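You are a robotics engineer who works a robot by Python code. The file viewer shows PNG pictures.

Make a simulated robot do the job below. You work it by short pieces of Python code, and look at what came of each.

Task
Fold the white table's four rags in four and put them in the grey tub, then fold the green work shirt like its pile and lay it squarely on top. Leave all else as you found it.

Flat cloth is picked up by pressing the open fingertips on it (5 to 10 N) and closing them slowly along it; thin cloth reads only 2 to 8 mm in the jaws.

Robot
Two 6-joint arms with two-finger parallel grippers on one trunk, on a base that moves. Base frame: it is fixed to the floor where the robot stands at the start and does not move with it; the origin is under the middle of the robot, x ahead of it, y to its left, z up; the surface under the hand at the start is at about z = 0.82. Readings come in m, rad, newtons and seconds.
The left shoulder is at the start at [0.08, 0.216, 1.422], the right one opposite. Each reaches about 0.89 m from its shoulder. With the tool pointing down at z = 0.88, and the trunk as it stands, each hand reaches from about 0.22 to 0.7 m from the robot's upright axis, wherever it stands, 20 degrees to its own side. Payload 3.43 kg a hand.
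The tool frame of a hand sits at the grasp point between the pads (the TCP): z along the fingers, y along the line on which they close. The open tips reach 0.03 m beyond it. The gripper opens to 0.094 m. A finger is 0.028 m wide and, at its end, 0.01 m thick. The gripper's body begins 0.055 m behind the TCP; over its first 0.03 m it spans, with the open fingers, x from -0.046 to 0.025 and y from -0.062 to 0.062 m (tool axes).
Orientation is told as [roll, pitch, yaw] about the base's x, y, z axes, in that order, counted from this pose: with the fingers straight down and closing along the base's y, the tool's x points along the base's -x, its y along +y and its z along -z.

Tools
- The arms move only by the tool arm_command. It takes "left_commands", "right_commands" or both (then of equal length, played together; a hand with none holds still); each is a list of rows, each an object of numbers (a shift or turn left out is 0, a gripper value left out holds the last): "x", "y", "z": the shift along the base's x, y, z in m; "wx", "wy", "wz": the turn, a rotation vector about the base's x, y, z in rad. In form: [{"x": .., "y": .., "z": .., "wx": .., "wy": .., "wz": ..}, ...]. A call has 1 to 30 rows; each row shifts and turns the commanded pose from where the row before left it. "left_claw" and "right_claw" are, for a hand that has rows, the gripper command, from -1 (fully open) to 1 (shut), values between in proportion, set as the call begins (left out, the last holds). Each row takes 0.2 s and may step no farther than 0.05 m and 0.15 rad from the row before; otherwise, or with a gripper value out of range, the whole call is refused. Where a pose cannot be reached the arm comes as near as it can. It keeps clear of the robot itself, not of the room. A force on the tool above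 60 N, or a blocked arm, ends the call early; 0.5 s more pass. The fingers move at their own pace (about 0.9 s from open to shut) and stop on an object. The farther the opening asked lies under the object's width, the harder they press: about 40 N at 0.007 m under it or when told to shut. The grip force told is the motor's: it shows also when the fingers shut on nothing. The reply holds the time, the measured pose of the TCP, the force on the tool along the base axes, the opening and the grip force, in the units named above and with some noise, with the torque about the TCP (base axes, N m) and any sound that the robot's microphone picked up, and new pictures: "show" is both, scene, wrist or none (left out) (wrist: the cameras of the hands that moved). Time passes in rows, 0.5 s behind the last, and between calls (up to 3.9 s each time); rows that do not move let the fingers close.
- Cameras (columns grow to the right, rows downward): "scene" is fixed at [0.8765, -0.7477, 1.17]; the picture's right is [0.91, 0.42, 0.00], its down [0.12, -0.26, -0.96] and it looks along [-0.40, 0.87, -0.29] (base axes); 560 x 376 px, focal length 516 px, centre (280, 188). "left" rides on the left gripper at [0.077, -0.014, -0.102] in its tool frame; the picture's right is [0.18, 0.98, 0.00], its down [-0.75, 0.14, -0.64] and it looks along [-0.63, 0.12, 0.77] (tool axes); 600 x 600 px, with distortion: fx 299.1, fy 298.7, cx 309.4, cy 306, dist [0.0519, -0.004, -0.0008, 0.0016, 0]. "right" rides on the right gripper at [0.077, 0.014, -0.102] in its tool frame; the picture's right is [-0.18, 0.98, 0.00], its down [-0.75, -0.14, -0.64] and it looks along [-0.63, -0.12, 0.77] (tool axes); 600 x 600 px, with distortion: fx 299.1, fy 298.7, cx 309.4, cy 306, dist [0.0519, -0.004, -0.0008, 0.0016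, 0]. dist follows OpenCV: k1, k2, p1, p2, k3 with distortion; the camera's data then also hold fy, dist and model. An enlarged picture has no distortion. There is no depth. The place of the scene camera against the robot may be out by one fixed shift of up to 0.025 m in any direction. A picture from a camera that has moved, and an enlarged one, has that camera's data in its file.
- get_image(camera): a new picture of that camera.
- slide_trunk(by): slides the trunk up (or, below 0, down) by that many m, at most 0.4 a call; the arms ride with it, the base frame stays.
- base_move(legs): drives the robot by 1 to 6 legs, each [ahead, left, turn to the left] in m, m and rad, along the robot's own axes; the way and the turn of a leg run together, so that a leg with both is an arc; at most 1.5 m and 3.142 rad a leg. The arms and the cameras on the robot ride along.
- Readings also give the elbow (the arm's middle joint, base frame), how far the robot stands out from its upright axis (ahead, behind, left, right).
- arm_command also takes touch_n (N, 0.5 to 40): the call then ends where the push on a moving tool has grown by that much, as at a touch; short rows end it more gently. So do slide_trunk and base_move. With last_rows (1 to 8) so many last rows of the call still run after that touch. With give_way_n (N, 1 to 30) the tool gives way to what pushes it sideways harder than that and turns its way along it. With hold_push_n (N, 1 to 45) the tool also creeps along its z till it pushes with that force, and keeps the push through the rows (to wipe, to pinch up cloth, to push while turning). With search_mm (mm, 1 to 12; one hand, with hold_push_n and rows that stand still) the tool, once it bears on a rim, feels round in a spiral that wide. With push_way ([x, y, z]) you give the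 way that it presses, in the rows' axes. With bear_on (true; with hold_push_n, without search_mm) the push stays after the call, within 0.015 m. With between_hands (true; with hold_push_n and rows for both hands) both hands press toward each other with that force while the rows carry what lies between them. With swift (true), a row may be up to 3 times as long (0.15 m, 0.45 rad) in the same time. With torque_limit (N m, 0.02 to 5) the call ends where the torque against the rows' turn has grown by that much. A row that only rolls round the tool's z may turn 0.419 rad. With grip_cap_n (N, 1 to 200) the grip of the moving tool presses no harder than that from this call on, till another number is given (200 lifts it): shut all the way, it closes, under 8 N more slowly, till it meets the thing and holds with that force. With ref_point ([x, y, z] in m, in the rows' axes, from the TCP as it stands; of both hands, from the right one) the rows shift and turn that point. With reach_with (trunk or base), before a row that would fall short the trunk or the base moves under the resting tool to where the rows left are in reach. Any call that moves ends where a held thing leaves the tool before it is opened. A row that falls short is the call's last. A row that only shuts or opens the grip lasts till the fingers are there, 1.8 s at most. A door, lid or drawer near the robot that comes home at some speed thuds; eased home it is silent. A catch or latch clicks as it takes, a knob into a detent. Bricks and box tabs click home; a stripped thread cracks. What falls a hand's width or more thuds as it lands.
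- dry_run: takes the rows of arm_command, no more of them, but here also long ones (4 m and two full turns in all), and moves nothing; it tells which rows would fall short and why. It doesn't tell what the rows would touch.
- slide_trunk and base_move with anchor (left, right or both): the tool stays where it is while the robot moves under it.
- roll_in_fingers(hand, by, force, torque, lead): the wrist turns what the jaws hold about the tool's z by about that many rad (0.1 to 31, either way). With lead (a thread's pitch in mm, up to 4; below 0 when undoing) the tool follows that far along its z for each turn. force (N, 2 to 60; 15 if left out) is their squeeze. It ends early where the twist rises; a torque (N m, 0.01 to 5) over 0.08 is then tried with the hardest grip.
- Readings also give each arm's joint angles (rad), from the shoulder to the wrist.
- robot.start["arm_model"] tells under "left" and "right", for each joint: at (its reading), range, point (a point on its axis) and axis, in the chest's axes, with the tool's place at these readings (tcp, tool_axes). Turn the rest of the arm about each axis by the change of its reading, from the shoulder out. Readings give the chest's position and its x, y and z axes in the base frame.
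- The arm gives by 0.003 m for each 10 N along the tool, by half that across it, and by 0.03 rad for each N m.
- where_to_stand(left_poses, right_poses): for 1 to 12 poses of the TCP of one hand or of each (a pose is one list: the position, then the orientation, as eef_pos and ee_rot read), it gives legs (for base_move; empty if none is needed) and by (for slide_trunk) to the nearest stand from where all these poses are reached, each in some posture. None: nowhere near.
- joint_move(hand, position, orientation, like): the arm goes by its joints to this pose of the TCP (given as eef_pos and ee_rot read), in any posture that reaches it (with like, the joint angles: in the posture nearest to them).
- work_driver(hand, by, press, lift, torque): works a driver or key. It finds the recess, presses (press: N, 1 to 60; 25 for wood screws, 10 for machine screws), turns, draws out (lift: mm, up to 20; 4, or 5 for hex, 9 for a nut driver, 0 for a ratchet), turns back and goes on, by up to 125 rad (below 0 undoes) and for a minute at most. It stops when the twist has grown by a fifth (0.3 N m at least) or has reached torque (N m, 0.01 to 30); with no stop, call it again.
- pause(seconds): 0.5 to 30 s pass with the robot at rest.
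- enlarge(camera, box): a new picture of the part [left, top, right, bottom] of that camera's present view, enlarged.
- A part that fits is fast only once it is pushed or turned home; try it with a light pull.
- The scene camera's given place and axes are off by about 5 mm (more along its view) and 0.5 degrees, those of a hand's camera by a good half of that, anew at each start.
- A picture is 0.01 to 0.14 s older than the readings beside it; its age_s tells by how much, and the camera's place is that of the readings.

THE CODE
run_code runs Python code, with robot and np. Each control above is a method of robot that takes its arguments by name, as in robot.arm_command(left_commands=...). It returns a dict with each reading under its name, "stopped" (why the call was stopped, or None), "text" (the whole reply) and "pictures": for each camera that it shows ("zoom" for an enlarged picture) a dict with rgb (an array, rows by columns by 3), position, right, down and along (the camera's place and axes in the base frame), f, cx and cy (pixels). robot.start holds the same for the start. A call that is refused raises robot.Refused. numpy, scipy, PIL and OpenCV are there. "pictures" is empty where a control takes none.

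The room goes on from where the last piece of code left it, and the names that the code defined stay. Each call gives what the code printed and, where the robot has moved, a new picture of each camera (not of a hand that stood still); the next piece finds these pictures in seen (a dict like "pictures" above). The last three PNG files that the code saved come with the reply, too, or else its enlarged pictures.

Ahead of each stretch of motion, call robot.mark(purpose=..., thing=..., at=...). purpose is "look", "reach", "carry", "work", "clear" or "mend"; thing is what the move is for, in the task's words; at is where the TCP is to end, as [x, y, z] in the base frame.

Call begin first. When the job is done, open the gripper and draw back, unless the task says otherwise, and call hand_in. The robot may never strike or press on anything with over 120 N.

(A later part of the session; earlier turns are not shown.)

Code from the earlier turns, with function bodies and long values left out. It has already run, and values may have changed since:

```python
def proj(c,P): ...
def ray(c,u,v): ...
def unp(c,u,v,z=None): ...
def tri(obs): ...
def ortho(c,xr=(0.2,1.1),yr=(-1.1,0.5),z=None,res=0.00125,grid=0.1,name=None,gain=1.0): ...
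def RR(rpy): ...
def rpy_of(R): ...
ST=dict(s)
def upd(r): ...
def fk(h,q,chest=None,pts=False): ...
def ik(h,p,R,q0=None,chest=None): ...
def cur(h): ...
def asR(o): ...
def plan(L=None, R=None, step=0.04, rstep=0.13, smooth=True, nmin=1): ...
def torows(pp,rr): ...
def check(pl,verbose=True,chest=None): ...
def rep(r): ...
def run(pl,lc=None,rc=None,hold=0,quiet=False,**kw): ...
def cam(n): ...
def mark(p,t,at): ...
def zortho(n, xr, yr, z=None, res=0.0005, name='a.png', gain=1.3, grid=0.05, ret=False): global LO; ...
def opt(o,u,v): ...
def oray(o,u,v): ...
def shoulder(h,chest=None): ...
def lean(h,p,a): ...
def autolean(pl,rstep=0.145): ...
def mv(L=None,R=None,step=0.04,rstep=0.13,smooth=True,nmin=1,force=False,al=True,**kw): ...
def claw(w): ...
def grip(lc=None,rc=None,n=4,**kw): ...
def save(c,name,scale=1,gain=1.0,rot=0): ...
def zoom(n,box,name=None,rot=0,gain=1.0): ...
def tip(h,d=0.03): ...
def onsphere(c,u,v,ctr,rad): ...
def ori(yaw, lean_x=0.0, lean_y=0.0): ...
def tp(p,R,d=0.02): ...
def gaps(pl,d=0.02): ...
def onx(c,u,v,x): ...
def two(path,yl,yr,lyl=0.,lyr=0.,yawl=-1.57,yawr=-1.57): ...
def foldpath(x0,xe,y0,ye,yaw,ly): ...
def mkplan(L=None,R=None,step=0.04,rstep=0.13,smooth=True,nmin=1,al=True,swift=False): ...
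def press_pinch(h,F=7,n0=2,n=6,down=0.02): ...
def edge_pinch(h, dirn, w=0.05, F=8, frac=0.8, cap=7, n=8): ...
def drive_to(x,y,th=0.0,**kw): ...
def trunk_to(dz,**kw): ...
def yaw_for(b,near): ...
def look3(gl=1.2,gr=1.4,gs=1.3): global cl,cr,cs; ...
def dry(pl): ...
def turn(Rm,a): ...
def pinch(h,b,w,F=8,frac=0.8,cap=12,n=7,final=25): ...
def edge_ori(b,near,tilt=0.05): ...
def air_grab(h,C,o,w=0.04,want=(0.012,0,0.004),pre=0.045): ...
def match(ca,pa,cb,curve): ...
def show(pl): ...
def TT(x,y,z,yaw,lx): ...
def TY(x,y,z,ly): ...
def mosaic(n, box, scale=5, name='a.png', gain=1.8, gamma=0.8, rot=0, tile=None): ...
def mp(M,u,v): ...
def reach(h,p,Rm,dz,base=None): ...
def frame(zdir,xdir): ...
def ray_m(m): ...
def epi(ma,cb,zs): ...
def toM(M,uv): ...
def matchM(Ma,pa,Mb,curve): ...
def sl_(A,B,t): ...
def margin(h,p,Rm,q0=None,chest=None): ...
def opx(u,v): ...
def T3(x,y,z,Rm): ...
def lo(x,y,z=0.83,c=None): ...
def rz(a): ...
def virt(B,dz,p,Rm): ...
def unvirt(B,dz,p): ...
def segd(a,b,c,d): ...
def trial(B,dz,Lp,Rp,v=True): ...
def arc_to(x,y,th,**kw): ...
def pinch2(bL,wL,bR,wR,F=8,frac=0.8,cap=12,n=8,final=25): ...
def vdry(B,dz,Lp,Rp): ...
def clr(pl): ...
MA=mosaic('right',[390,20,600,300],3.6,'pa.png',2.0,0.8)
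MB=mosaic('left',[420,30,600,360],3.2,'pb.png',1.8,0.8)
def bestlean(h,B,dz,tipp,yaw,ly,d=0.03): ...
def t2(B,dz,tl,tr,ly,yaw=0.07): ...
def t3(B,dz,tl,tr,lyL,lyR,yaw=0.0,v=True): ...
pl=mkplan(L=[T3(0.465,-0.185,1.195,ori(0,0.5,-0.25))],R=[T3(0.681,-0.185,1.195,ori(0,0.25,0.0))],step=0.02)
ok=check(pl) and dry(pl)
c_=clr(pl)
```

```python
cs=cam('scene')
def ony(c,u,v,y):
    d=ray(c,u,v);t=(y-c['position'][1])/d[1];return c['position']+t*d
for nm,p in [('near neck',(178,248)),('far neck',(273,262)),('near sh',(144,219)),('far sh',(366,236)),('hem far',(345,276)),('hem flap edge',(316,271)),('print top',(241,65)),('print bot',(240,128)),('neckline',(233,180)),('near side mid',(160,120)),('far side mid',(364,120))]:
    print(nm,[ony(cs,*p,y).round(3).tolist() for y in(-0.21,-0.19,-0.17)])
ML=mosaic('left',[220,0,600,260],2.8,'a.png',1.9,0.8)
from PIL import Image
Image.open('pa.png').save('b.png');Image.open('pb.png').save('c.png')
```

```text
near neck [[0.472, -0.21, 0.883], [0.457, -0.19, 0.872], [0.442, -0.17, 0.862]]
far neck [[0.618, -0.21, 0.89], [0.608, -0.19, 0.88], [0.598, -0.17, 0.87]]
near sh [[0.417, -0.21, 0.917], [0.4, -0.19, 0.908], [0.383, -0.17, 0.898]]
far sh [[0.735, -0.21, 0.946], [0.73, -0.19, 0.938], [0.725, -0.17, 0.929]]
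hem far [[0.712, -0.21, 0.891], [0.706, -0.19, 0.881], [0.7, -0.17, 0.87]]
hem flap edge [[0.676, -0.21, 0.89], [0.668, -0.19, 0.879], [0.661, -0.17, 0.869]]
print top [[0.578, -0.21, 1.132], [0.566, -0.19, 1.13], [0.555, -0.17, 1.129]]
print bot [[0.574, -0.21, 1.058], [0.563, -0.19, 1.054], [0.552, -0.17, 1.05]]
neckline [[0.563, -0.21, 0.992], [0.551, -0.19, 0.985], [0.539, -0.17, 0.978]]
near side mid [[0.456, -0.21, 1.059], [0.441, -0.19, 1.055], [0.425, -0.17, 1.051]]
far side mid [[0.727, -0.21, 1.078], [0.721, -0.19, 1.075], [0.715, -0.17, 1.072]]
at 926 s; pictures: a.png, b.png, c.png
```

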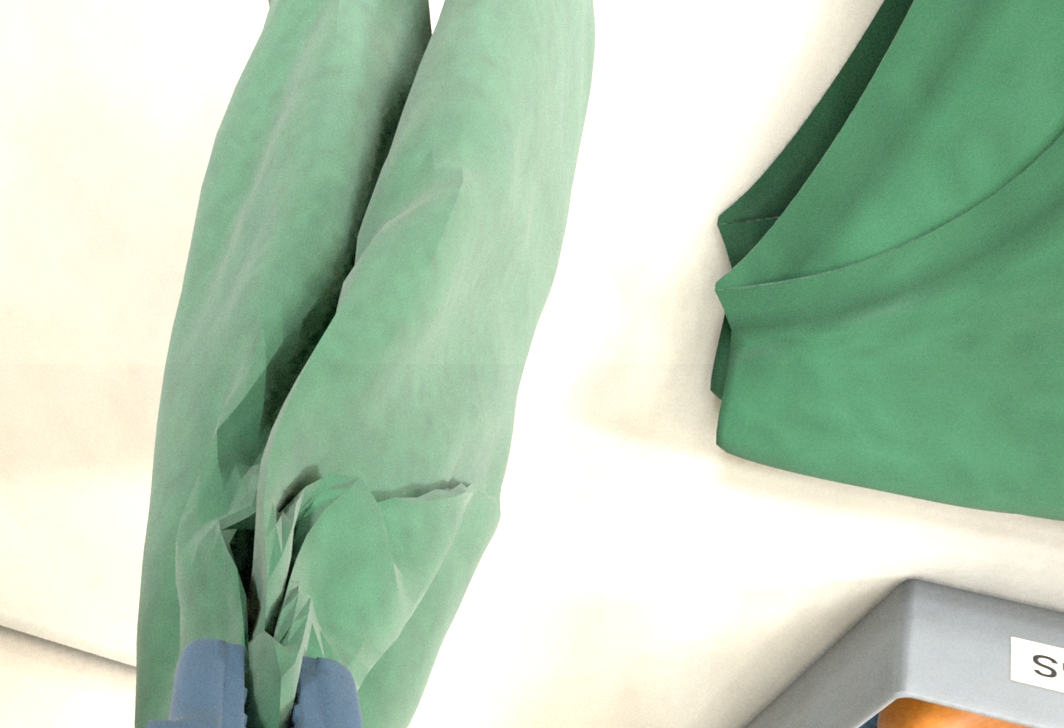

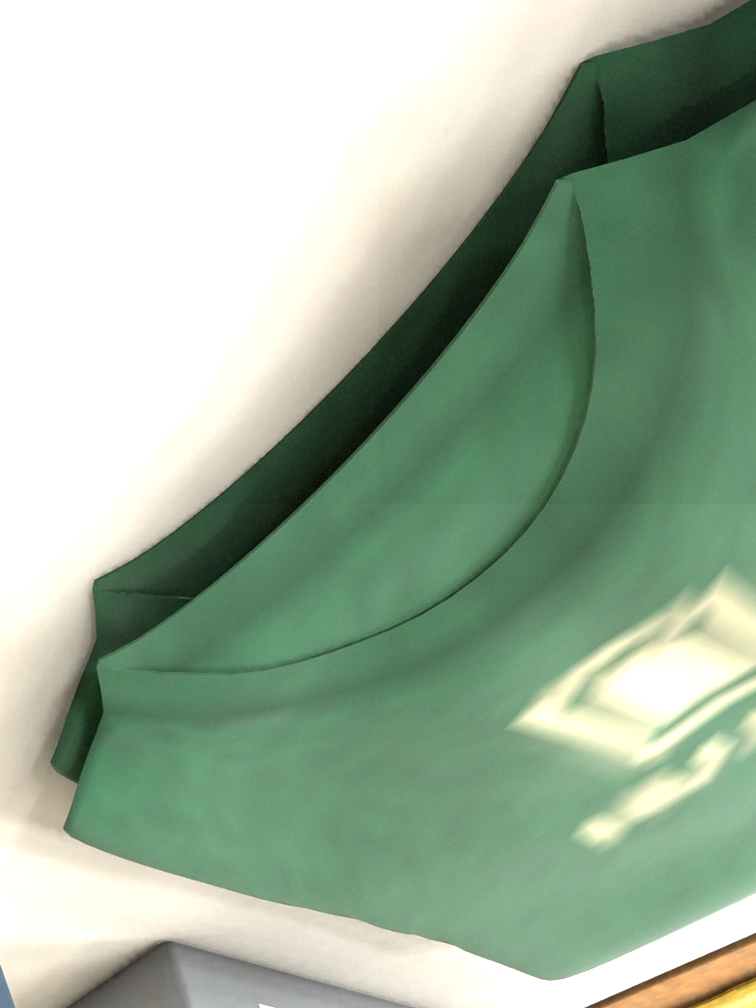

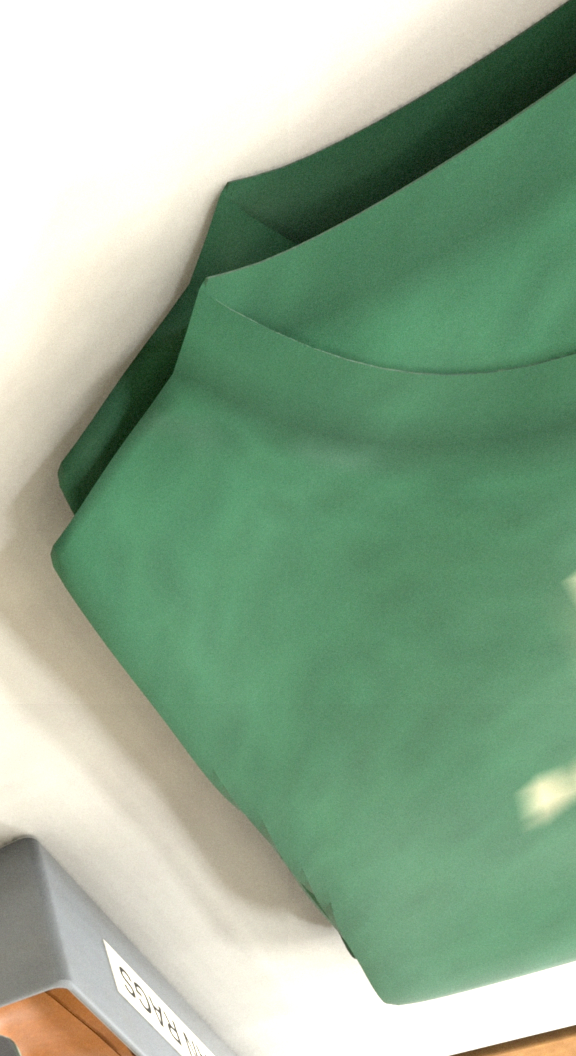

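```python
P={}
P['far fold']=tri([mp(MA,550,980),mp(MB,395,1003),(cs,371,189)])
P['far sh']=tri([mp(MA,65,828),mp(MB,52,555),(cs,339,245)])
P['far neck']=tri([mp(MA,98,660),mp(MB,206,280),(cs,291.3,253.3)])
P['near neck']=tri([mp(MA,558,180),(cs,205.8,240.3)])
P['low far neck']=tri([mp(MA,95,580),mp(MB,226,184),(cs,280.7,266.3)])
for k,v in P.items(): print(k,v[0].round(3),np.round(v[1],4))
print('near fold',[unp(cs,255,175.5,z).round(3) for z in (0.855,0.865,0.875)],'near sh',unp(cs,184,221,0.852).round(3))
```

```text
far fold [0.611 0.278 0.85 ] [0.0018 0.0035 0.0022]
far sh [ 0.64  -0.025  0.844] [0.0007 0.0038 0.0044]
far neck [ 0.578 -0.073  0.837] [0.0023 0.0029 0.005 ]
near neck [ 0.432 -0.086  0.838] [0.0034 0.0034]
low far neck [ 0.565 -0.083  0.817] [0.0023 0.0027 0.0048]
near fold [array([0.349, 0.255, 0.855]), array([0.366, 0.223, 0.865]), array([0.383, 0.191, 0.875])] near sh [ 0.369 -0.051  0.852]
at 926 s; pictures: none, as the robot has not moved
```

```python
def tips(y,z):
    xc=0.507-0.064*(y+0.09)
    return (xc-0.1077,y-0.0085,z),(xc+0.1077,y+0.0085,z)
BH=(-0.076,-0.18,0.3)
for y,z,ly in [(-0.09,1.205,0),(-0.05,1.165,-0.05),(0.0,1.125,-0.15),(0.05,1.08,-0.2),(0.08,1.055,-0.2)]:
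    print(y,z,end='');t3(BH,0.085,*tips(y,z),ly-0.25,ly+0.1,0.08)
for BL,dz in [((0.03,0.0,0.4),-0.04),((0.03,-0.03,0.4),-0.06),((0.04,-0.04,0.5),-0.06),((0.0,0.0,0.5),-0.06)]:
  for y,z,ly in [(0.05,1.08,-0.2),(0.08,1.055,-0.2),(0.15,0.985,-0.3),(0.224,0.885,-0.45)]:
    print(y,z,end='');t3(BL,dz,*tips(y,z),ly-0.1,ly+0.05,0.08)
```

```text
-0.09 1.205  leans 0.5 0.2 (-0.076, -0.18, 0.3) 0.085 OK  clear 0.131  l q=[-0.55, 0.3, 2.21, 0.12, -1.95, 0.41] e=0.000/0.00 elb=[0.08, 0.01, 1.17] r q=[-0.18, 0.79, 1.4, -0.0, -1.97, 0.4] e=0.000/0.00 elb=[0.32, -0.23, 1.28]
-0.05 1.165  leans 0.4 0.0 (-0.076, -0.18, 0.3) 0.085 OK  clear 0.173  l q=[-0.4, 0.25, 2.14, 0.27, -1.94, 0.34] e=0.000/0.00 elb=[0.06, 0.03, 1.16] r q=[-0.22, 0.95, 0.97, 0.05, -1.89, 0.45] e=0.000/0.00 elb=[0.34, -0.21, 1.33]
0.0 1.125  leans 0.3 0.0 (-0.076, -0.18, 0.3) 0.085 OK  clear 0.212  l q=[-0.21, 0.23, 2.02, 0.45, -1.93, 0.22] e=0.000/0.00 elb=[0.06, 0.06, 1.16] r q=[-0.32, 1.16, 0.41, -0.04, -1.6, 0.54] e=0.000/0.00 elb=[0.35, -0.16, 1.4]
0.05 1.08  leans 0.2 0.3 (-0.076, -0.18, 0.3) 0.085 OK  clear 0.172  l q=[-0.07, 0.24, 1.84, 0.52, -1.93, 0.07] e=0.000/0.00 elb=[0.06, 0.08, 1.16] r q=[-0.46, 1.05, 0.46, -0.28, -1.37, 0.72] e=0.000/0.00 elb=[0.31, -0.14, 1.36]
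0.08 1.055  leans 0.15 0.5 (-0.076, -0.18, 0.3) 0.085 OK  clear 0.136  l q=[-0.01, 0.26, 1.74, 0.51, -1.94, -0.01] e=0.000/0.00 elb=[0.06, 0.08, 1.17] r q=[-0.54, 1.06, 0.29, -0.48, -1.13, 0.92] e=0.000/0.00 elb=[0.29, -0.11, 1.36]
0.05 1.08  leans 0.55 0.65 (0.03, 0.0, 0.4) -0.04 OK  clear 0.059  l q=[-0.85, 0.09, 2.47, 0.03, -1.94, 0.55] e=0.000/0.00 elb=[0.09, 0.2, 1.02] r q=[-0.36, 0.3, 2.13, -0.59, -1.96, 0.32] e=0.000/0.00 elb=[0.29, -0.07, 1.05]
0.08 1.055  leans 0.5 0.6 (0.03, 0.0, 0.4) -0.04 OK  clear 0.076  l q=[-0.74, 0.03, 2.46, 0.12, -1.91, 0.49] e=0.000/0.00 elb=[0.07, 0.21, 1.02] r q=[-0.4, 0.33, 2.02, -0.57, -1.94, 0.4] e=0.000/0.00 elb=[0.3, -0.06, 1.05]
0.15 0.985  leans 0.3 0.4 (0.03, 0.0, 0.4) -0.04 OK  clear 0.117  l q=[-0.39, -0.03, 2.29, 0.42, -1.92, 0.28] e=0.000/0.00 elb=[0.05, 0.23, 1.02] r q=[-0.48, 0.48, 1.58, -0.5, -1.94, 0.58] e=0.000/0.00 elb=[0.32, -0.01, 1.08]
0.224 0.885  leans 0.05 0.1 (0.03, 0.0, 0.4) -0.04 OK  clear 0.180  l q=[-0.09, 0.04, 1.85, 0.58, -1.95, -0.02] e=0.000/0.00 elb=[0.07, 0.24, 1.02] r q=[-0.51, 1.04, 0.24, -0.32, -1.54, 0.89] e=0.000/0.00 elb=[0.39, 0.09, 1.23]
0.05 1.08  leans None 0.7 (0.03, -0.03, 0.4) -0.06 none
0.08 1.055  leans None 0.65 (0.03, -0.03, 0.4) -0.06 none
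0.15 0.985  leans 0.35 0.4 (0.03, -0.03, 0.4) -0.06 OK  clear 0.124  l q=[-0.28, -0.03, 2.35, 0.47, -1.96, 0.22] e=0.000/0.00 elb=[0.05, 0.2, 1.0] r q=[-0.52, 0.57, 1.5, -0.51, -1.97, 0.61] e=0.000/0.00 elb=[0.33, -0.02, 1.08]
0.224 0.885  leans 0.15 0.25 (0.03, -0.03, 0.4) -0.06 OK  clear 0.170  l q=[0.01, 0.02, 1.93, 0.62, -1.96, -0.09] e=0.000/0.00 elb=[0.06, 0.22, 1.0] r q=[-0.58, 0.99, 0.37, -0.43, -1.57, 0.95] e=0.000/0.00 elb=[0.37, 0.07, 1.2]
0.05 1.08  leans None 0.75 (0.04, -0.04, 0.5) -0.06 none
0.08 1.055  leans None 0.7 (0.04, -0.04, 0.5) -0.06 none
0.15 0.985  leans 0.35 0.5 (0.04, -0.04, 0.5) -0.06 OK  clear 0.113  l q=[-0.35, 0.01, 2.3, 0.48, -1.96, 0.19] e=0.000/0.00 elb=[0.05, 0.19, 1.0] r q=[-0.48, 0.47, 1.64, -0.6, -1.95, 0.63] e=0.000/0.00 elb=[0.33, -0.03, 1.06]
0.224 0.885  leans 0.15 0.05 (0.04, -0.04, 0.5) -0.06 OK  clear 0.210  l q=[-0.08, 0.06, 1.88, 0.62, -1.96, -0.11] e=0.000/0.00 elb=[0.06, 0.21, 1.0] r q=[-0.45, 1.08, 0.22, -0.27, -1.6, 0.91] e=0.000/0.00 elb=[0.41, 0.08, 1.22]
0.05 1.08  leans 0.55 0.7 (0.0, 0.0, 0.5) -0.06 OK  clear 0.045  l q=[-0.88, 0.25, 2.34, 0.08, -1.97, 0.51] e=0.000/0.00 elb=[0.09, 0.18, 1.02] r q=[-0.22, 0.31, 2.17, -0.6, -1.94, 0.26] e=0.000/0.00 elb=[0.29, -0.06, 1.03]
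0.08 1.055  leans 0.5 0.65 (0.0, 0.0, 0.5) -0.06 OK  clear 0.061  l q=[-0.78, 0.19, 2.33, 0.15, -1.95, 0.46] e=0.000/0.00 elb=[0.07, 0.2, 1.01] r q=[-0.26, 0.33, 2.07, -0.58, -1.93, 0.34] e=0.000/0.00 elb=[0.29, -0.05, 1.03]
0.15 0.985  leans 0.3 0.45 (0.0, 0.0, 0.5) -0.06 OK  clear 0.101  l q=[-0.48, 0.13, 2.16, 0.43, -1.95, 0.3] e=0.000/0.00 elb=[0.05, 0.23, 1.01] r q=[-0.35, 0.47, 1.65, -0.54, -1.94, 0.52] e=0.000/0.00 elb=[0.31, -0.0, 1.06]
0.224 0.885  leans 0.05 0.0 (0.0, 0.0, 0.5) -0.06 OK  clear 0.192  l q=[-0.23, 0.18, 1.73, 0.59, -1.96, 0.02] e=0.000/0.00 elb=[0.07, 0.25, 1.01] r q=[-0.35, 1.08, 0.22, -0.26, -1.6, 0.8] e=0.001/0.00 elb=[0.4, 0.1, 1.22]
at 926 s; pictures: none, as the robot has not moved
```

```python
for BL in [(0.0,-0.05,0.3),(0.02,-0.06,0.3),(0.02,-0.03,0.3),(0.0,-0.02,0.35)]:
  for y,z,lyL,lyR,dz in [(0.05,1.08,-0.3,-0.05,0.085),(0.11,1.025,-0.3,-0.1,0.085),(0.165,0.965,-0.3,-0.1,0.085),(0.165,0.965,-0.3,-0.1,-0.04),(0.224,0.885,-0.45,-0.3,-0.04),(0.224,0.885,-0.45,-0.3,-0.09)]:
    a,Lp=bestlean('left',BL,dz,tips(y,z)[0],0.08,lyL);b,Rp=bestlean('right',BL,dz,tips(y,z)[1],0.08,lyR)
    print(BL,y,z,dz,a,b,None if a is None or b is None else round(trial(BL,dz,Lp,Rp,False)[1],3))
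```

```text
(0.0, -0.05, 0.3) 0.05 1.08 0.085 0.15 0.0 0.15
(0.0, -0.05, 0.3) 0.11 1.025 0.085 0.05 0.0 0.164
(0.0, -0.05, 0.3) 0.165 0.965 0.085 0.0 0.1 0.167
(0.0, -0.05, 0.3) 0.165 0.965 -0.04 0.3 0.0 0.202
(0.0, -0.05, 0.3) 0.224 0.885 -0.04 0.1 None None
(0.0, -0.05, 0.3) 0.224 0.885 -0.09 0.25 0.45 0.148
(0.02, -0.06, 0.3) 0.05 1.08 0.085 0.2 0.05 0.154
(0.02, -0.06, 0.3) 0.11 1.025 0.085 0.05 0.0 0.168
(0.02, -0.06, 0.3) 0.165 0.965 0.085 0.0 0.05 0.178
(0.02, -0.06, 0.3) 0.165 0.965 -0.04 0.3 0.0 0.205
(0.02, -0.06, 0.3) 0.224 0.885 -0.04 0.15 None None
(0.02, -0.06, 0.3) 0.224 0.885 -0.09 0.3 0.45 0.156
(0.02, -0.03, 0.3) 0.05 1.08 0.085 0.15 0.15 0.131
(0.02, -0.03, 0.3) 0.11 1.025 0.085 0.05 0.0 0.16
(0.02, -0.03, 0.3) 0.165 0.965 0.085 0.0 0.0 0.176
(0.02, -0.03, 0.3) 0.165 0.965 -0.04 0.3 0.0 0.193
(0.02, -0.03, 0.3) 0.224 0.885 -0.04 0.1 0.4 0.133
(0.02, -0.03, 0.3) 0.224 0.885 -0.09 0.25 0.2 0.192
(0.0, -0.02, 0.35) 0.05 1.08 0.085 0.15 0.1 0.128
(0.0, -0.02, 0.35) 0.11 1.025 0.085 0.0 0.0 0.148
(0.0, -0.02, 0.35) 0.165 0.965 0.085 0.0 0.0 0.171
(0.0, -0.02, 0.35) 0.165 0.965 -0.04 0.25 0.0 0.181
(0.0, -0.02, 0.35) 0.224 0.885 -0.04 0.05 0.3 0.141
(0.0, -0.02, 0.35) 0.224 0.885 -0.09 0.2 0.15 0.188
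at 926 s; pictures: none, as the robot has not moved
```

```python
tl,tr=tips(-0.09,1.207);sh=np.array([0.0665,-0.095,0])
pl=mkplan(L=[T3(*(np.array(tl)+sh),ori(0.08,0.52,-0.25))],R=[T3(*(np.array(tr)+sh),ori(0.08,0.25,0.08))],step=0.008,rstep=0.04)
ok=check(pl) and dry(pl);c_=clr(pl);print(c_,gaps(pl,0.025))
if ok and c_.min()>0.115:
    run(pl,quiet=True)
    bx,by,bt=ST['robot x, y, heading']
    arc_to(bx-sh[0],by-sh[1],bt)
    print(tip('left'),tip('right'))
    M=mosaic('scene',[130,150,390,290],4.4,'a.png',1.9,0.8)
```

```text
left rows 3 worst 0.0000 m 0.000 rad at 2 max joint step 0.03 q [-0.56  0.29  0.    2.22  0.11 -1.94  0.41]
right rows 3 worst 0.0000 m 0.000 rad at 2 max joint step 0.03 q [-0.2   0.78  0.    1.44 -0.05 -1.95  0.39]
every row is in reach
[0.13  0.128 0.127 0.125] [0.217 0.217 0.217 0.217]
t=928.9 stop=None
  L p=[ 0.3831 -0.0897  1.2329] rot=[-0.316 -0.49   0.164] F=[-1.3  0.4 -0.4] open=0.0076 g=32
  R p=[ 0.606  -0.082   1.2367] rot=[ 0.065 -0.262  0.072] F=[-1.2 -0.8 -1.2] open=0.0071 g=32
  base [-0.0697, -0.1813, 0.298] [-0.0742, -0.1807, 1.507]
[ 0.39786177 -0.09670694  1.20774065] [ 0.61359371 -0.07949862  1.20778497]
at 930 s; pictures: scene, right, left, a.png
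```

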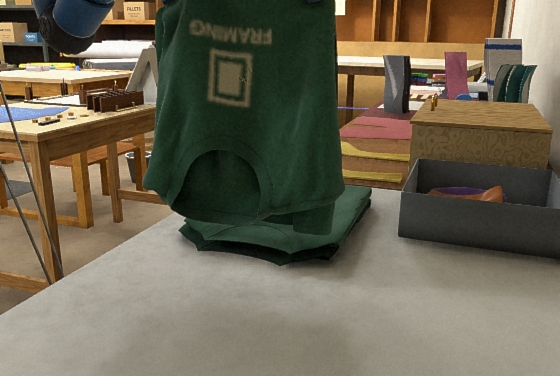

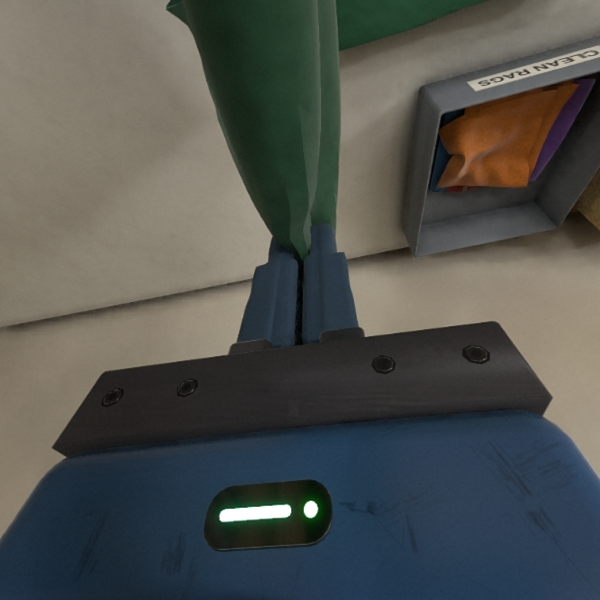

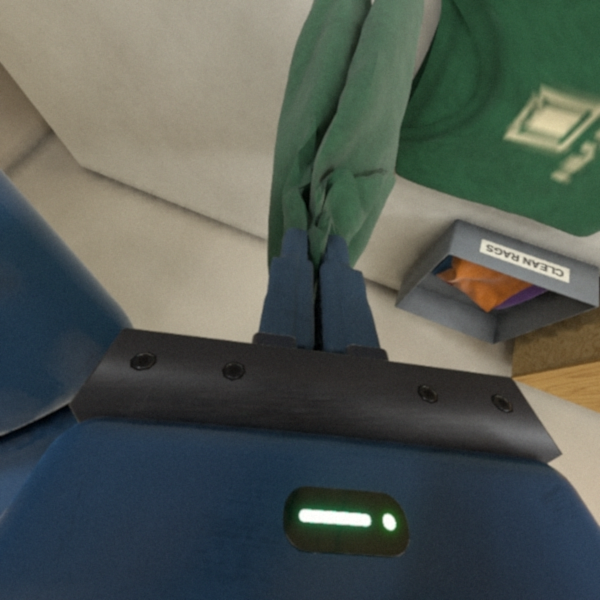

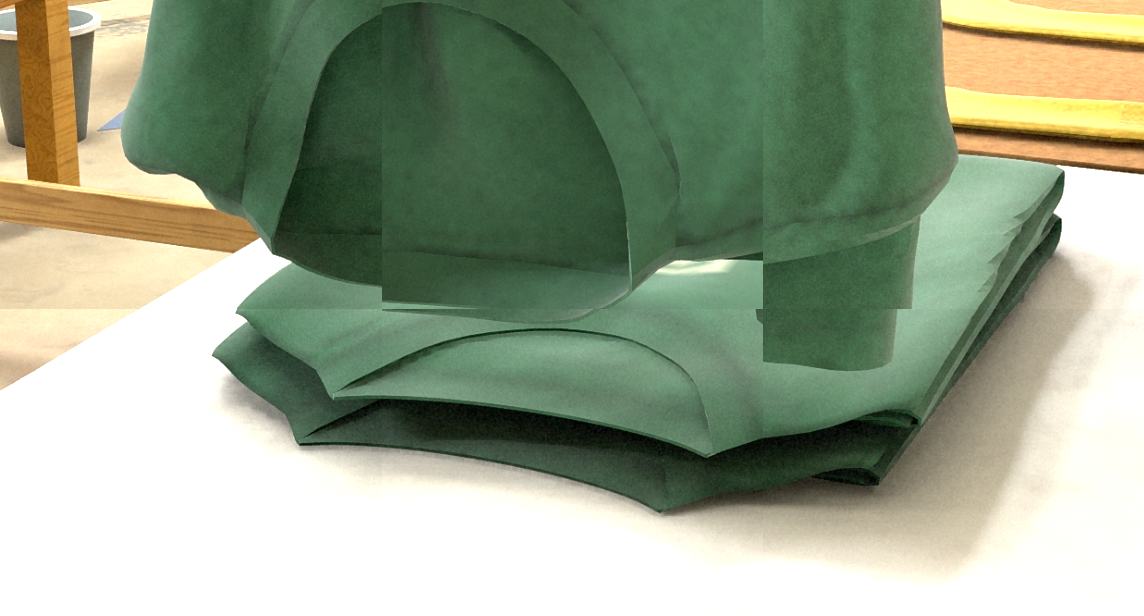

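```python
upd(robot.pause(seconds=1.5))
M=mosaic('scene',[130,150,390,290],4.4,'a.png',1.9,0.8)
cs=cam('scene')
for nm,p in [('near neck',(0.432,-0.086)),('far neck',(0.578,-0.073)),('near sh',(0.369,-0.051)),('far sh',(0.64,-0.025))]:
    print(nm,[((proj(cs,np.array([p[0],p[1],z]))-[130,150])*4.4).round(0).tolist() for z in (0.84,0.90,0.93,0.95)])
ML=mosaic('right',[120,0,420,240],3.4,'b.png',2.2,0.8)
```

```text
near neck [[325.0, 398.0], [318.0, 246.0], [315.0, 167.0], [312.0, 114.0]]
far neck [[697.0, 452.0], [697.0, 292.0], [698.0, 210.0], [698.0, 154.0]]
near sh [[239.0, 341.0], [231.0, 197.0], [227.0, 123.0], [224.0, 73.0]]
far sh [[908.0, 432.0], [913.0, 275.0], [916.0, 194.0], [918.0, 139.0]]
at 934 s; pictures: scene, a.png, b.png
```

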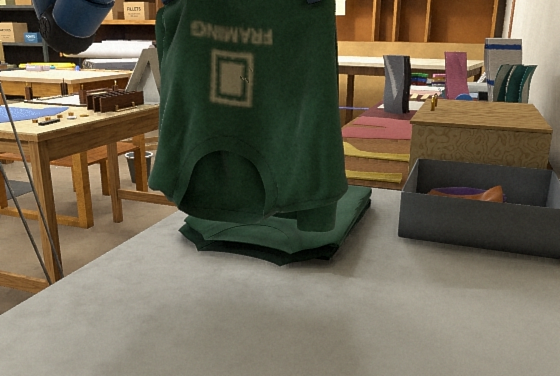

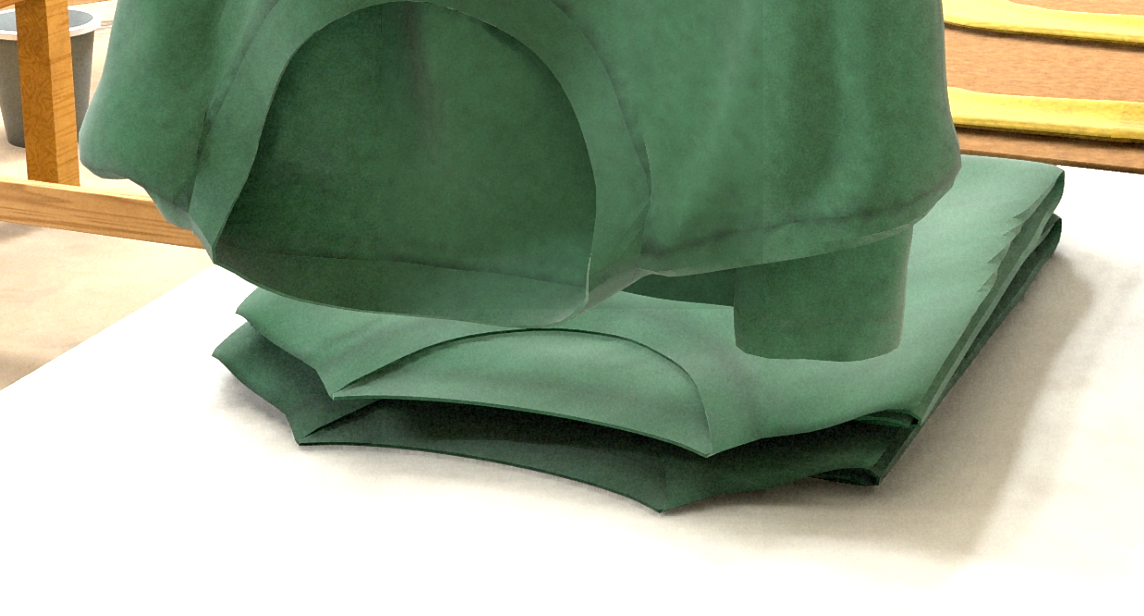

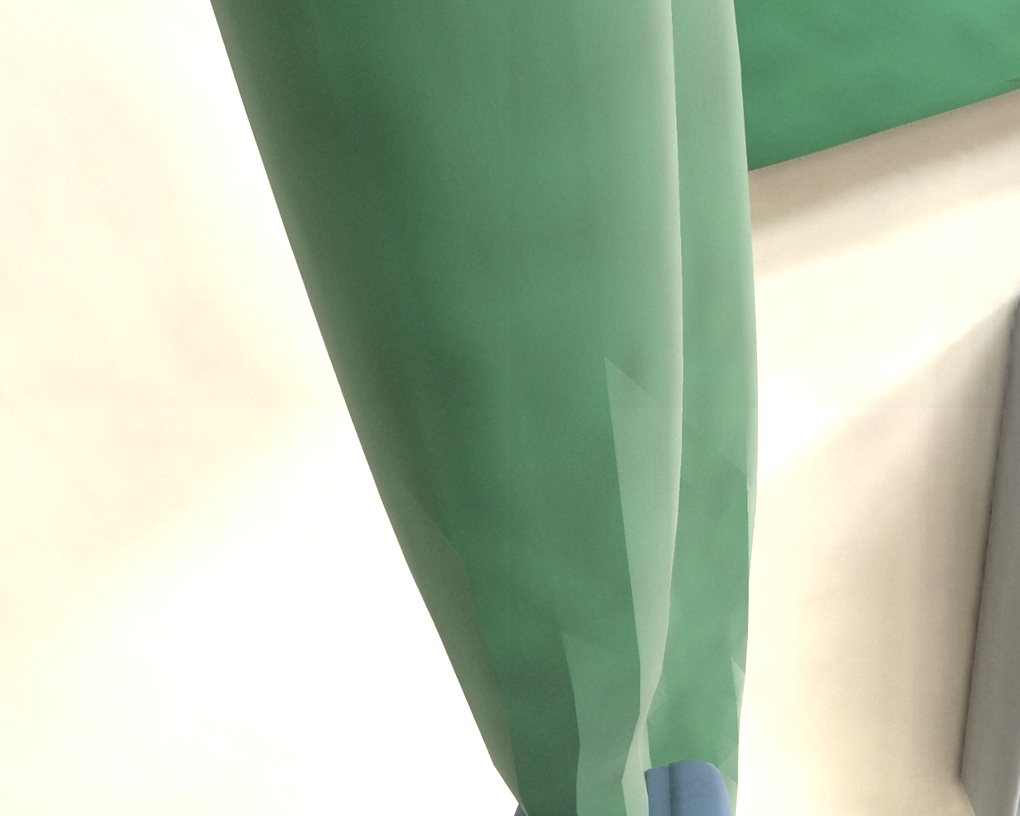

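```python
def LR(y,z,lL,lR,dx=0.0):
    tl,tr=tips(y,z);return T3(tl[0]+dx,tl[1],tl[2],ori(0.08,*lL)),T3(tr[0]+dx,tr[1],tr[2],ori(0.08,*lR))
W=[LR(-0.058,1.176,(0.45,-0.28),(0.12,0.05)),LR(-0.025,1.145,(0.38,-0.33),(0.05,0.0)),LR(0.005,1.118,(0.32,-0.35),(0.1,-0.03))]
pl=mkplan(L=[w[0] for w in W],R=[w[1] for w in W],step=0.014)
ok=check(pl) and dry(pl);c_=clr(pl);print(c_,gaps(pl,0.025))
if ok and c_.min()>0.115:
    run(pl)
    M=mosaic('scene',[130,150,390,290],4.4,'a.png',1.9,0.8)
```

```text
left rows 10 worst 0.0000 m 0.000 rad at 1 max joint step 0.04 q [-0.22  0.2   0.    2.03  0.39 -1.91  0.2 ]
right rows 10 worst 0.0000 m 0.000 rad at 2 max joint step 0.10 q [-0.34  1.01  0.    0.7  -0.08 -1.64  0.55]
every row is in reach
[0.125 0.133 0.142 0.15  0.158 0.166 0.174 0.182 0.185 0.188 0.19 ] [0.218 0.218 0.218 0.218 0.217 0.217 0.218 0.218 0.218 0.218 0.217]
t=936.4 stop=None
  L p=[0.3836 0.0076 1.1443] rot=[-0.386 -0.286  0.138] F=[-2.4 -1.  -1.4] open=0.0076 g=31
  R p=[0.6056 0.0152 1.148 ] rot=[-0.04  -0.094  0.078] F=[-0.4 -2.2  0.2] open=0.0071 g=32
  left joints allow a turn about the tool's z of: [3.142, -2.793]
  right joints allow a turn about the tool's z of: [2.443, -3.491]
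at 937 s; pictures: scene, right, left, a.png
```

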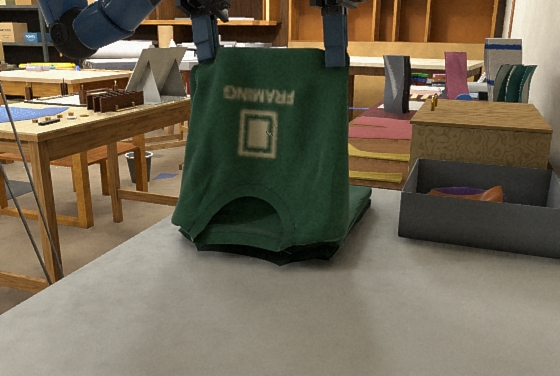

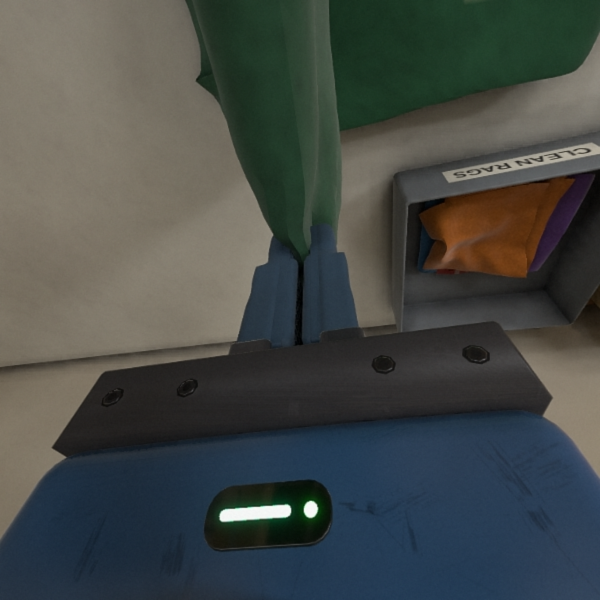

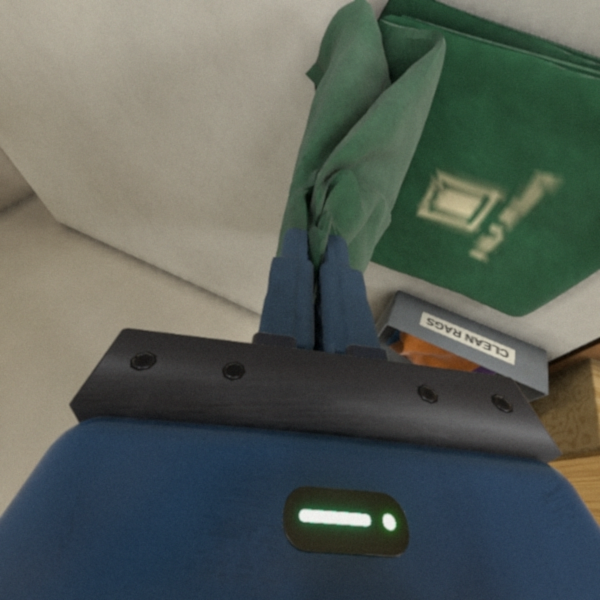

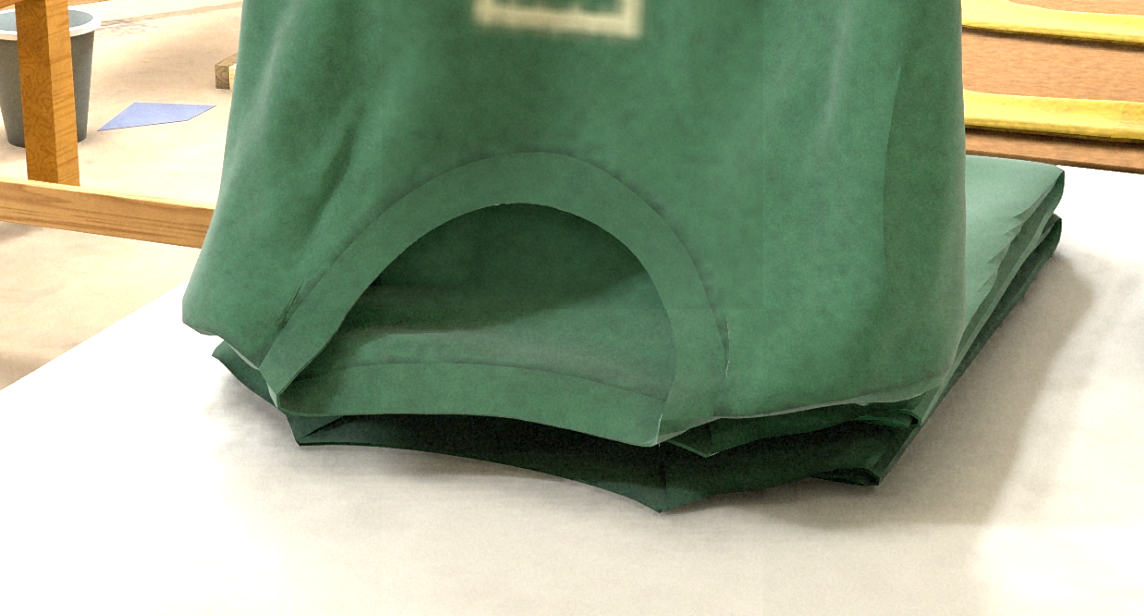

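```python
ML=mosaic('left',[280,0,500,240],4.2,'a.png',2.3,0.8)
MR=mosaic('right',[170,0,400,180],4.4,'b.png',2.4,0.8)
cl=cam('left');print(cl['position'])
for p in [(440,36),(385,22),(383,16),(600,68),(362,2),(308,72)]: print(p,unp(cl,*p,0.853).round(3))
```

```text
[0.2792 0.0167 1.2172]
(440, 36) [ 0.363 -0.005  0.853]
(385, 22) [ 0.369 -0.054  0.853]
(383, 16) [ 0.366 -0.058  0.853]
(600, 68) [0.348 0.12  0.853]
(362, 2) [ 0.363 -0.079  0.853]
(308, 72) [ 0.427 -0.118  0.853]
at 937 s; pictures: a.png, b.png
```

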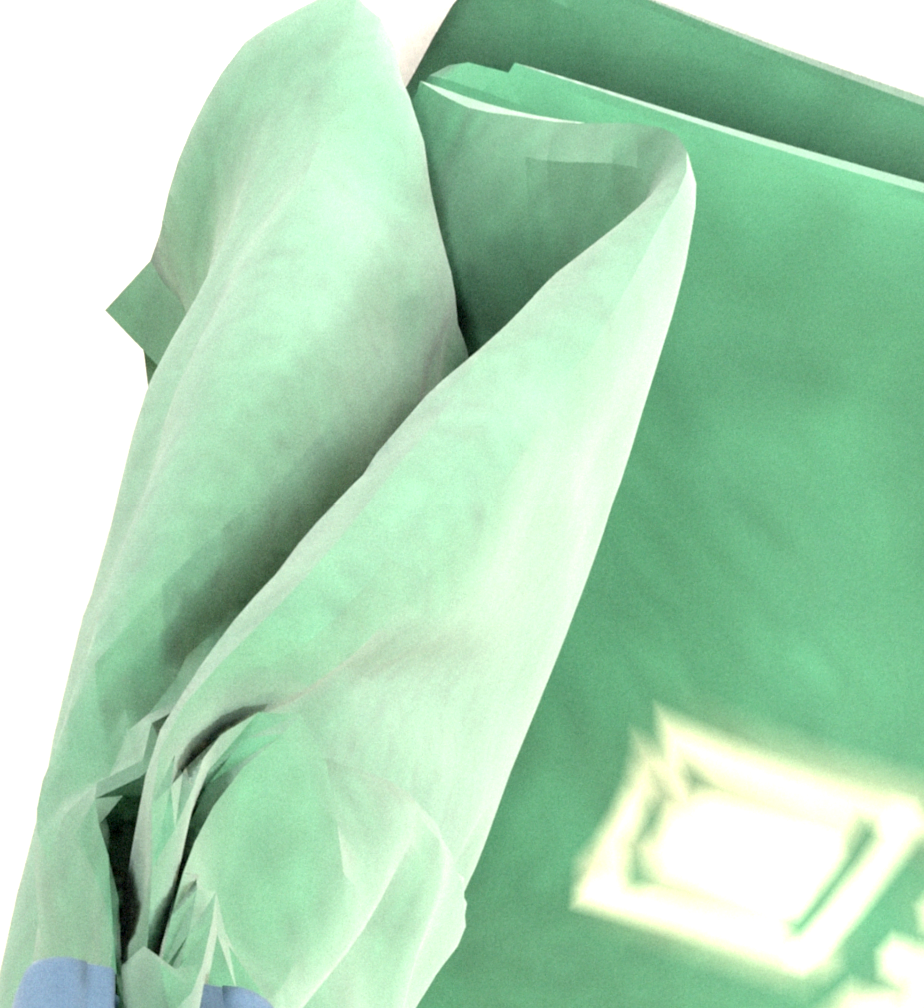

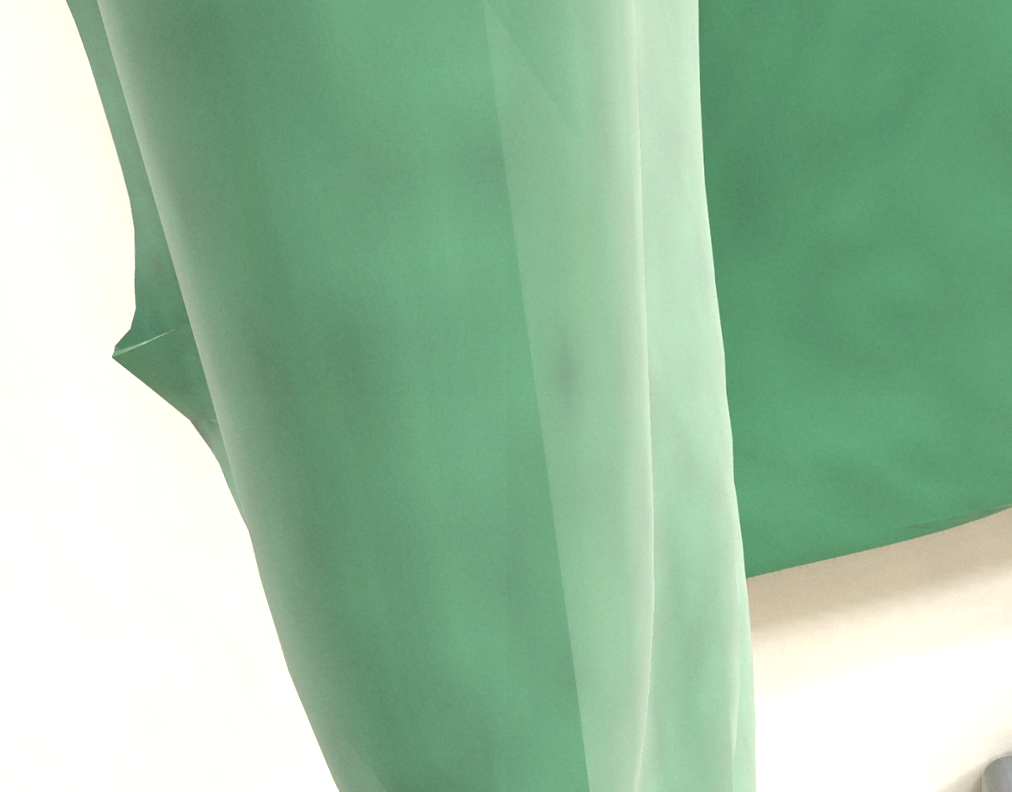

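```python
W=[LR(0.05,1.08,(0.22,-0.32),(0.25,-0.05))]
pl=mkplan(L=[w[0] for w in W],R=[w[1] for w in W],step=0.016)
ok=check(pl) and dry(pl);c_=clr(pl);print(c_,gaps(pl,0.025))
Lp=(pl['left'][0][-1],pl['left'][1][-1].as_matrix());Rp=(pl['right'][0][-1],pl['right'][1][-1].as_matrix())
for B in [(-0.03,-0.11,0.3),(0.01,-0.05,0.3),(0.02,-0.04,0.3),(0.0,-0.06,0.3)]: trial(B,0.085,Lp,Rp)
```

```text
left rows 4 worst 0.0000 m 0.000 rad at 2 max joint step 0.04 q [-0.13  0.22  0.    1.9   0.37 -1.93  0.08]
right rows 4 worst 0.0000 m 0.000 rad at 4 max joint step 0.08 q [-0.44  1.04  0.    0.49 -0.21 -1.38  0.68]
every row is in reach
[0.191 0.187 0.182 0.177 0.171] [0.217 0.217 0.216 0.216 0.216]
(-0.03, -0.11, 0.3) 0.085 OK  clear 0.148  l q=[-0.31, 0.11, 2.05, 0.33, -1.91, 0.25] e=0.000/0.00 elb=[0.06, 0.12, 1.15] r q=[-0.39, 0.68, 1.19, -0.2, -1.71, 0.57] e=0.000/0.00 elb=[0.3, -0.13, 1.25]
(0.01, -0.05, 0.3) 0.085 OK  clear 0.133  l q=[-0.5, 0.03, 2.16, 0.28, -1.88, 0.41] e=0.000/0.00 elb=[0.06, 0.17, 1.15] r q=[-0.35, 0.48, 1.54, -0.2, -1.84, 0.5] e=0.000/0.00 elb=[0.31, -0.11, 1.2]
(0.02, -0.04, 0.3) 0.085 OK  clear 0.131  l q=[-0.54, 0.01, 2.18, 0.27, -1.88, 0.44] e=0.000/0.00 elb=[0.07, 0.18, 1.14] r q=[-0.34, 0.44, 1.6, -0.2, -1.87, 0.49] e=0.000/0.00 elb=[0.31, -0.11, 1.2]
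(0.0, -0.06, 0.3) 0.085 OK  clear 0.135  l q=[-0.46, 0.05, 2.13, 0.29, -1.89, 0.38] e=0.000/0.00 elb=[0.06, 0.16, 1.15] r q=[-0.35, 0.52, 1.48, -0.2, -1.82, 0.51] e=0.000/0.00 elb=[0.31, -0.11, 1.21]
at 937 s; pictures: scene
```

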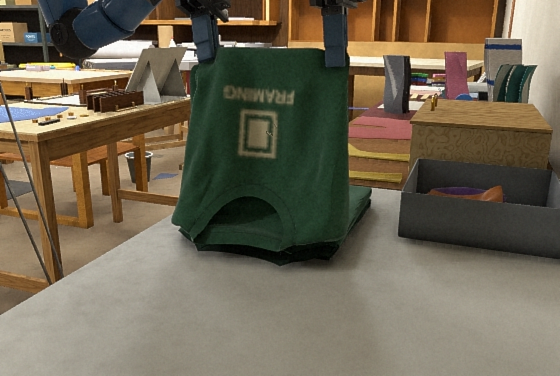

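```python
run(pl,quiet=True)
arc_to(0.02,-0.04,0.3,anchor='both')
M=mosaic('scene',[130,150,390,290],4.4,'b.png',1.9,0.8)
W=[LR(0.105,1.025,(0.08,-0.3),(0.05,-0.1)),LR(0.16,0.965,(0.02,-0.3),(0.08,-0.12))]
pl=mkplan(L=[w[0] for w in W],R=[w[1] for w in W],step=0.016)
ok=check(pl) and dry(pl);c_=clr(pl);print(c_,gaps(pl,0.025))
if ok and c_.min()>0.115:
    run(pl)
    M=mosaic('scene',[130,120,390,290],4.4,'a.png',1.9,0.8)
```

```text
t=942.5 stop=None
  L p=[0.383  0.051  1.1082] rot=[-0.344 -0.187  0.115] F=[-1.1  1.7 -0.6] open=0.0076 g=30
  R p=[0.5968 0.0602 1.1096] rot=[-0.073 -0.248  0.094] F=[-1.  -0.8 -1.8] open=0.0071 g=32
  base [0.0161, -0.0393, 0.302] [0.0147, -0.0401, 1.507]
left rows 11 worst 0.0000 m 0.000 rad at 5 max joint step 0.04 q [-0.21 -0.    0.    1.83  0.31 -1.82  0.07]
right rows 11 worst 0.0000 m 0.000 rad at 4 max joint step 0.13 q [-0.48  0.82  0.    0.59 -0.14 -1.43  0.72]
every row is in reach
[0.13  0.136 0.141 0.146 0.151 0.155 0.158 0.16  0.162 0.163 0.164 0.164] [0.215 0.216 0.216 0.216 0.216 0.216 0.216 0.217 0.217 0.216 0.216 0.216]
t=945.2 stop=None
  L p=[0.383  0.1613 0.9931] rot=[-0.298  0.     0.082] F=[-1.5 -0.7  1.8] open=0.0076 g=31
  R p=[0.5959 0.1728 0.9948] rot=[-0.122 -0.068  0.082] F=[-0.9 -1.   0.9] open=0.0071 g=32
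  left joints allow a turn about the tool's z of: [2.967, -2.793]
  right joints allow a turn about the tool's z of: [2.269, -3.665]
at 946 s; pictures: scene, right, left, b.png, a.png
```

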